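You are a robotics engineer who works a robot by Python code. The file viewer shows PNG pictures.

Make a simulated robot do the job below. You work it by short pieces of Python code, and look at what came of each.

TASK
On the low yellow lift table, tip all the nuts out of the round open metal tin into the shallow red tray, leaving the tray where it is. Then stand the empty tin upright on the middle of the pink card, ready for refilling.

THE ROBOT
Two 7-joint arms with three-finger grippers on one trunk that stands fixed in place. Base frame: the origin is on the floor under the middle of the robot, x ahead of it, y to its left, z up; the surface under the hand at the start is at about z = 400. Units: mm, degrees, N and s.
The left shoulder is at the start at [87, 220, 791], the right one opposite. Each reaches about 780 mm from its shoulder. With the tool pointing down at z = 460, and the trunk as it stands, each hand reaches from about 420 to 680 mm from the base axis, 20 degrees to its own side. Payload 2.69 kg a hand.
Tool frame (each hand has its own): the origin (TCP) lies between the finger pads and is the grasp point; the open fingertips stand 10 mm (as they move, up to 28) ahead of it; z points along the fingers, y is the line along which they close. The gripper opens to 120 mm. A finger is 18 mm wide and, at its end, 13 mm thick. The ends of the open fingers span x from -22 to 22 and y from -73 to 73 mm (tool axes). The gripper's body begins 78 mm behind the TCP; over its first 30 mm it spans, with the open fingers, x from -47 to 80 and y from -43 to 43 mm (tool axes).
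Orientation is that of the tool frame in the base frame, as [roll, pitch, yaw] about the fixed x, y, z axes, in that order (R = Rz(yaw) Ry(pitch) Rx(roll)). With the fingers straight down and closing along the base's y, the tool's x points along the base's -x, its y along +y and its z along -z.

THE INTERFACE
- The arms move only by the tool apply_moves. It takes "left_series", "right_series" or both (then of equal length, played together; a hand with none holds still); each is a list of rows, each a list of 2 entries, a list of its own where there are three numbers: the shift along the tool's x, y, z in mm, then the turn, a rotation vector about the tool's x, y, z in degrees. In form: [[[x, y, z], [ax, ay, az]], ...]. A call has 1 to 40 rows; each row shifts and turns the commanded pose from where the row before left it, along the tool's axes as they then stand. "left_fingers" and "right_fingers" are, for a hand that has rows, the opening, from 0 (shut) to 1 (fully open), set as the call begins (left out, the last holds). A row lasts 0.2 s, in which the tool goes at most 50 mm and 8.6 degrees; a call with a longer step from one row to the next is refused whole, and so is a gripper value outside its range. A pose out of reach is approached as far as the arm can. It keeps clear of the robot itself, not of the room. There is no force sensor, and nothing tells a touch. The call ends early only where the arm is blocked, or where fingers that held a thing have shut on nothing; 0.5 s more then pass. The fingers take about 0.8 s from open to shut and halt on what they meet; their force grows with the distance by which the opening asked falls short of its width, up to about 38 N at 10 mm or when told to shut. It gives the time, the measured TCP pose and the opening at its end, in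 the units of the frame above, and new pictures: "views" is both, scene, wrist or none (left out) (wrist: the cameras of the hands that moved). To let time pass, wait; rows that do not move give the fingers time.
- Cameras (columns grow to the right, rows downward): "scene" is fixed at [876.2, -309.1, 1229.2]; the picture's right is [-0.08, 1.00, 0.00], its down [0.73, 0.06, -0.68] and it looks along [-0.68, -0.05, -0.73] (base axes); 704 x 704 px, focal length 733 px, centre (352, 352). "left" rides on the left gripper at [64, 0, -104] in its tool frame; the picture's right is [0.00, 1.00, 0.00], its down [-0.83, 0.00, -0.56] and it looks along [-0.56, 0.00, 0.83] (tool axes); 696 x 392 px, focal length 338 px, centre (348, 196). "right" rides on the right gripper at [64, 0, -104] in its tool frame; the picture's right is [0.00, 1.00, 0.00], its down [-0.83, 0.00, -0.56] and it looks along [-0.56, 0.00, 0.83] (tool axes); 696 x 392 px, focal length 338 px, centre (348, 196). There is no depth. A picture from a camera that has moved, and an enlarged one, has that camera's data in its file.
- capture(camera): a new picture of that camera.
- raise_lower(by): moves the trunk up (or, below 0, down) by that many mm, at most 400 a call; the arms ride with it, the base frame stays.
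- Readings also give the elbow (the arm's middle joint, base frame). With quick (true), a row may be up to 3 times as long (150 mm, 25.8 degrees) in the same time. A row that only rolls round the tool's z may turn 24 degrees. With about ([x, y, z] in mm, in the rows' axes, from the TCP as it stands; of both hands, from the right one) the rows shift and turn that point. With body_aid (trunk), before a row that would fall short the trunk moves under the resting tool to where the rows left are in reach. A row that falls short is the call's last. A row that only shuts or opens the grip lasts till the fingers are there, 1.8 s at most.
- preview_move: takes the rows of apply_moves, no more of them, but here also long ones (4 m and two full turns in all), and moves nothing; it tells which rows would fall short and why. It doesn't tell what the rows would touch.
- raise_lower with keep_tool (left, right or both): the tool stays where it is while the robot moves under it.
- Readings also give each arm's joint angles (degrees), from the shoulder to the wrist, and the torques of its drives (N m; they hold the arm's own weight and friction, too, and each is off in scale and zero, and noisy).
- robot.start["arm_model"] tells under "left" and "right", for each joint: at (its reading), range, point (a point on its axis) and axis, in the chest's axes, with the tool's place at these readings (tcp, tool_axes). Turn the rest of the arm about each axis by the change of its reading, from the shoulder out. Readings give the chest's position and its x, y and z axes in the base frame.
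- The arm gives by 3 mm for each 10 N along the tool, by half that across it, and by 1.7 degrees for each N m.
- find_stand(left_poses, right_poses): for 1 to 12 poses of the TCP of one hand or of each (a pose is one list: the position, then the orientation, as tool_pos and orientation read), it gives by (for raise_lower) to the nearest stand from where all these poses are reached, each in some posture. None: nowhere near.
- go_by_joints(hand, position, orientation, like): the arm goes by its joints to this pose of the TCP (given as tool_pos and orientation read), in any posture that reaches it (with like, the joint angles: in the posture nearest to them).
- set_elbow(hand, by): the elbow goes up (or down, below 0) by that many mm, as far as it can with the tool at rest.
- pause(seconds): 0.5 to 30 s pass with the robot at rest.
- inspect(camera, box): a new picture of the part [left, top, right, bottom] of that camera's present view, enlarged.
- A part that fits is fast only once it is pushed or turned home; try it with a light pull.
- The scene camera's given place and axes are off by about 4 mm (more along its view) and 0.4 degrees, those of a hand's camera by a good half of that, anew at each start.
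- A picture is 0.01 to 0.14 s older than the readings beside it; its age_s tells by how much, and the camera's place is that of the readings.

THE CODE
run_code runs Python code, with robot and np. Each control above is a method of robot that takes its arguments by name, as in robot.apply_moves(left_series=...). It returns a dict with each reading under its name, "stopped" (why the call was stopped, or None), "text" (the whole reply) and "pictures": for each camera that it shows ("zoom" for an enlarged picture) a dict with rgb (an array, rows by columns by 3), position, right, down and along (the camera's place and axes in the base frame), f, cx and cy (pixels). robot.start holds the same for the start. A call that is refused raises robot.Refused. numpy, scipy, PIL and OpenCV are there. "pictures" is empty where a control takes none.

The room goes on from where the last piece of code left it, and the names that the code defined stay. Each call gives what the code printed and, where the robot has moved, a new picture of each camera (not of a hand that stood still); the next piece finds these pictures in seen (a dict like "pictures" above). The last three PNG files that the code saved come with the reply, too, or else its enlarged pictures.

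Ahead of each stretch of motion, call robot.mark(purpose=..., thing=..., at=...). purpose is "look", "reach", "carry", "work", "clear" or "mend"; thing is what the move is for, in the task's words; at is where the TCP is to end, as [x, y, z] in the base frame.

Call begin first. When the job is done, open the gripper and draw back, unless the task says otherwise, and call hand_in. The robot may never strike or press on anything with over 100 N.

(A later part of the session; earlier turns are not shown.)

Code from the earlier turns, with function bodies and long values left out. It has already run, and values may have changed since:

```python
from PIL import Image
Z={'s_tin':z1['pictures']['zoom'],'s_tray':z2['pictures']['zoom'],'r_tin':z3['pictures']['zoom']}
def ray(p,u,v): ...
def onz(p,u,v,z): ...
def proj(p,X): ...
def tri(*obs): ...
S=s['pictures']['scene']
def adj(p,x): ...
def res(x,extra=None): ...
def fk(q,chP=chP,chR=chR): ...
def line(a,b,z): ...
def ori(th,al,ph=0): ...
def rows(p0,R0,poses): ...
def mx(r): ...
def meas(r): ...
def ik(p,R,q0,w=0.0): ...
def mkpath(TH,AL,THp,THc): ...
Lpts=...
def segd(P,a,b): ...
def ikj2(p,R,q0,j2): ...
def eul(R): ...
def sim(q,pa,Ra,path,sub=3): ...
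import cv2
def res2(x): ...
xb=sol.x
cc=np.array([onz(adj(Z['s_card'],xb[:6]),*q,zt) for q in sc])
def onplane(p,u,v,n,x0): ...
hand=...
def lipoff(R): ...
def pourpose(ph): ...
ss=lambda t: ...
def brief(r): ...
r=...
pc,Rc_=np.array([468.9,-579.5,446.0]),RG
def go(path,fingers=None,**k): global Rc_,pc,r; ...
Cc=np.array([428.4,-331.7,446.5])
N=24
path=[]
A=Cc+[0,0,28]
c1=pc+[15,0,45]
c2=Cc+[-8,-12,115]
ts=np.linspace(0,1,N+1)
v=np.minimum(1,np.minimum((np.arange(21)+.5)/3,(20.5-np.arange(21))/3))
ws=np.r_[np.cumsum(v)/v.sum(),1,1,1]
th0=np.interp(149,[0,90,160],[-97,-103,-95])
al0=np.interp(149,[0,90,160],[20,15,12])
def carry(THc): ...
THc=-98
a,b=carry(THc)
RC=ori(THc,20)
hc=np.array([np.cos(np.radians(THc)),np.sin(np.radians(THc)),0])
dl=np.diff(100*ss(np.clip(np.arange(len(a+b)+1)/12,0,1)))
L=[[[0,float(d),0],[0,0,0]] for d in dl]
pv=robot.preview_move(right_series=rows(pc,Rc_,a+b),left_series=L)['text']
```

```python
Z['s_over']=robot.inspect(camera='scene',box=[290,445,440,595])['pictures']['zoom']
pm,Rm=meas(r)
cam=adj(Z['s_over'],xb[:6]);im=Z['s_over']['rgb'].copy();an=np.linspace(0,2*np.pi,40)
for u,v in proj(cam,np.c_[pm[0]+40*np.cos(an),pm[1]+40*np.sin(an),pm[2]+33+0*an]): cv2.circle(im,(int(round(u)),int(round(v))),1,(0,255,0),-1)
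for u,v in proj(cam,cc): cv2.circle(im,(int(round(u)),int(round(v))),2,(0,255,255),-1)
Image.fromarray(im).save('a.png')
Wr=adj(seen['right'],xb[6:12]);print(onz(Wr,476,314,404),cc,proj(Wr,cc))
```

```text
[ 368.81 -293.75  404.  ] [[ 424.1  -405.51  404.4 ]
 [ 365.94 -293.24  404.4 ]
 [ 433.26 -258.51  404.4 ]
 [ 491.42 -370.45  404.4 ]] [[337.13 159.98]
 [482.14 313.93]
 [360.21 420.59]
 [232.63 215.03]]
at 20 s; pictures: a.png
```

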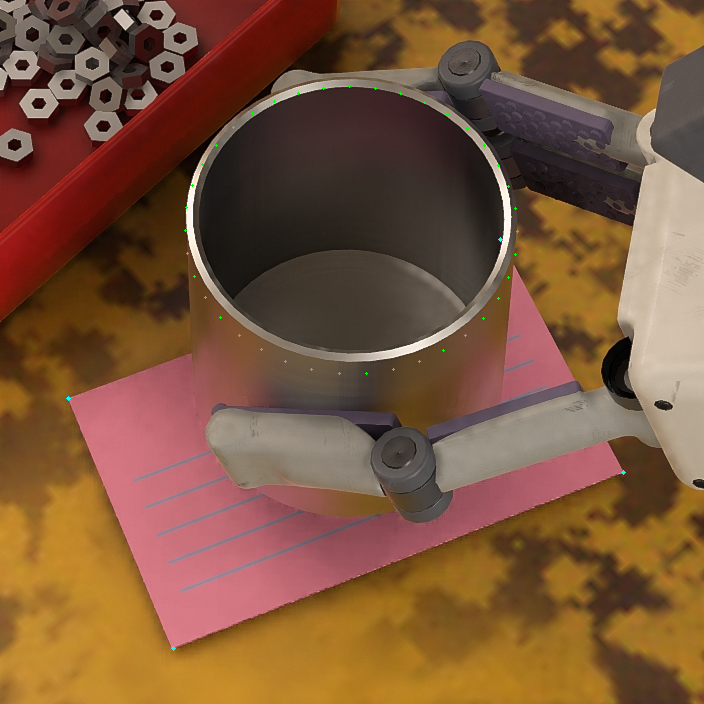

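```python
Cc=np.array([430.7,-332.4,446.0])
robot.mark(purpose='carry',thing='empty tin to the middle of the pink card',at=Cc.tolist())
p_=pc.copy()
go([(p_+(Cc-p_)*np.array([min(1,u*1.3),min(1,u*1.3),u]),RC) for u in (.2,.52,.8,.94,1)]);
```

```text
rows (np.float64(9.174675126673428), np.float64(0.0), 5)
None 21.2 [431.3, -332.1, 448.1] [179.9, -70.2, -98.3] gap 77.6 [131.2, -4.5, 13.0, 78.1, -76.2, -85.8, -10.3] [9.93, -0.77, 0.74, -1.38, -0.35, 0.45, 0.21] [381.1, -189.8, 770.2]
err [0.6 0.3 2.1] [-0.19  0.06 -0.39]
at 21 s; pictures: scene, right
```

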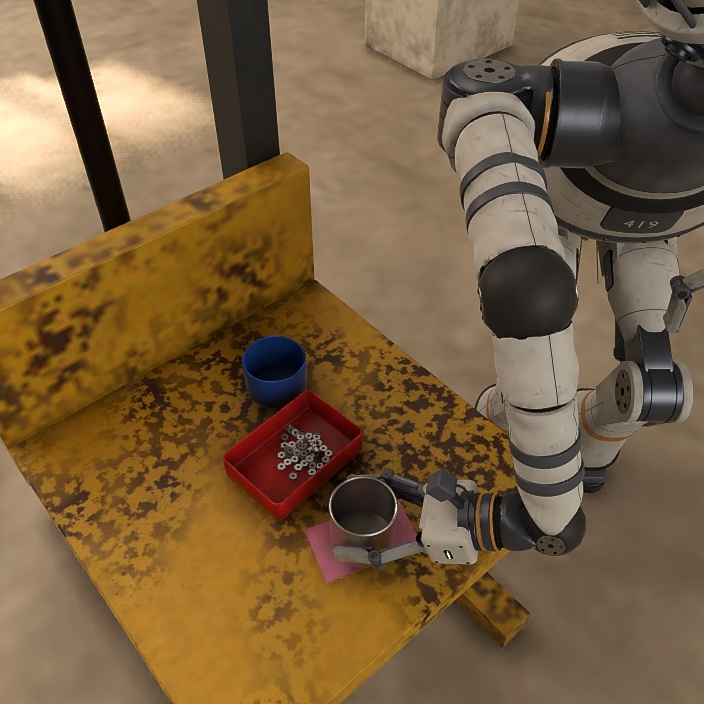

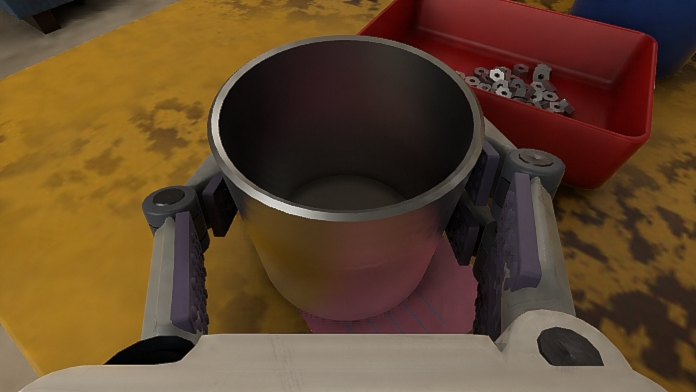

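```python
E=Cc-75*hc+[0,0,110];ct=Cc-55*hc+[0,0,30]
ret=[((1-t)**2*Cc+2*t*(1-t)*ct+t*t*E,RC) for t in ss(np.linspace(0,1,8)[1:])]
pv=robot.preview_move(right_series=rows(pc,Rc_,ret))['text'];print(pv)
if pv.startswith('every row'):
    robot.mark(purpose='clear',thing='empty tin on the pink card',at=E.round(1).tolist())
    go([(Cc,RC)],fingers=1.0)
    if r['right_finger_gap']>105: go(ret)
Z['f']=robot.inspect(camera='scene',box=[290,450,440,600])['pictures']['zoom']
cam=adj(Z['f'],xb[:6]);im=Z['f']['rgb'].copy();m=cc.mean(0)
for u,v in proj(cam,np.c_[m[0]+40*np.cos(an),m[1]+40*np.sin(an),m[2]+0*an]): cv2.circle(im,(int(round(u)),int(round(v))),1,(0,255,0),-1)
for u,v in proj(cam,cc): cv2.circle(im,(int(round(u)),int(round(v))),2,(0,255,255),-1)
Image.fromarray(im).save('a.png')
Image.fromarray(robot.inspect(camera='scene',box=[210,320,440,550])['pictures']['zoom']['rgb']).save('b.png')
now=robot.capture(camera='scene')['pictures']['scene']['rgb']
Image.fromarray(np.clip(np.abs(now.astype(int)-S['rgb'])*3,0,255).astype('uint8')).save('c.png')
```

```text
every row is in reach
rows (np.float64(0.0), np.float64(0.0), 1)
None 22.3 [432.0, -332.4, 444.9] [179.8, -70.2, -98.2] gap 119.9 [130.4, -3.8, 13.9, 77.5, -77.3, -86.6, -10.1] [11.94, -0.74, 0.14, -0.88, -0.31, -1.66, 0.17] [379.2, -193.0, 768.5]
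err [ 1.3  0.  -1.1] [-0.19  0.1  -0.39]
rows (np.float64(28.33491159666726), np.float64(0.0), 7)
None 24.2 [441.8, -256.2, 555.2] [179.6, -70.0, -97.9] gap 119.9 [147.8, -9.3, 23.1, 85.7, -67.9, -96.5, -13.8] [12.01, 1.67, 0.73, -1.87, -0.53, -1.62, 0.18] [367.9, -164.5, 853.7]
err [ 0.66  1.93 -0.8 ] [ 0.02  0.14 -0.28]
at 24 s; pictures: scene, right, a.png, b.png, c.png
```

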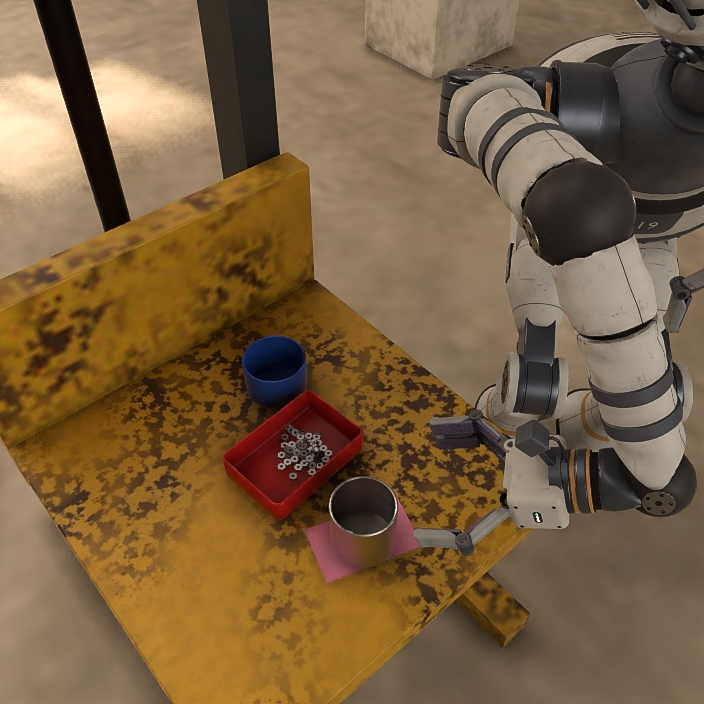

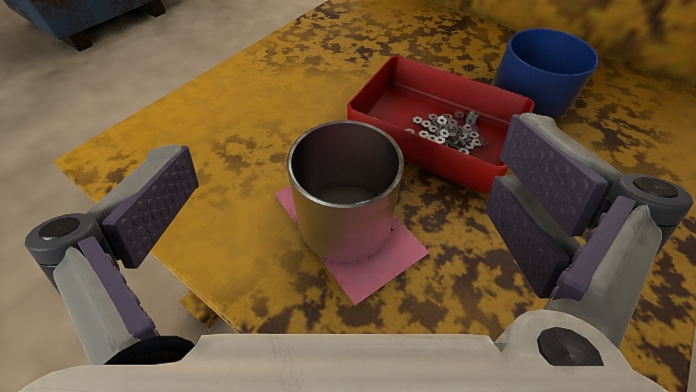

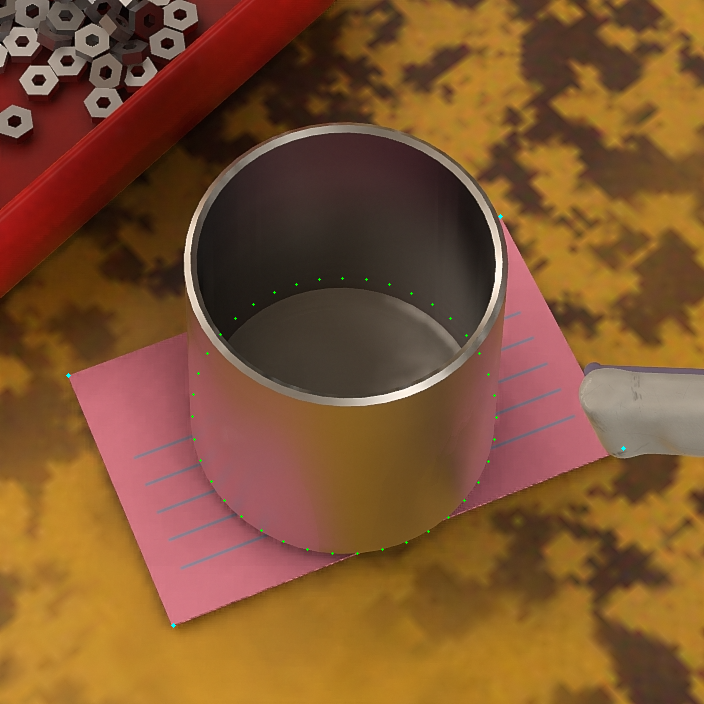

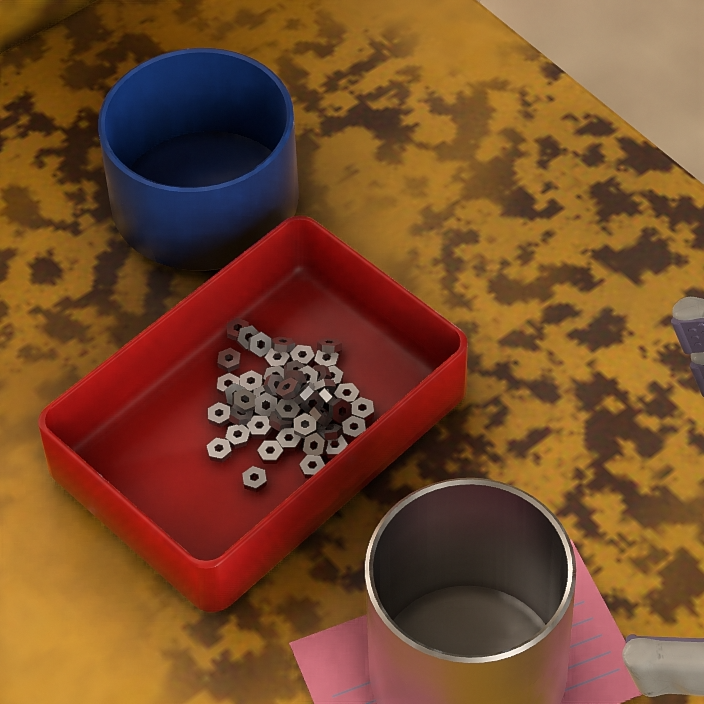

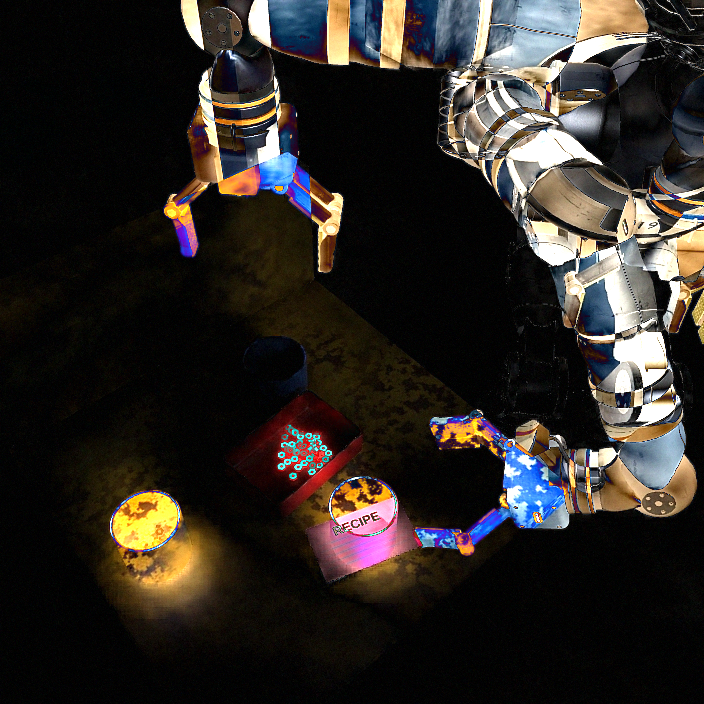

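Request:
hand_in()

```text
Handed in.
```

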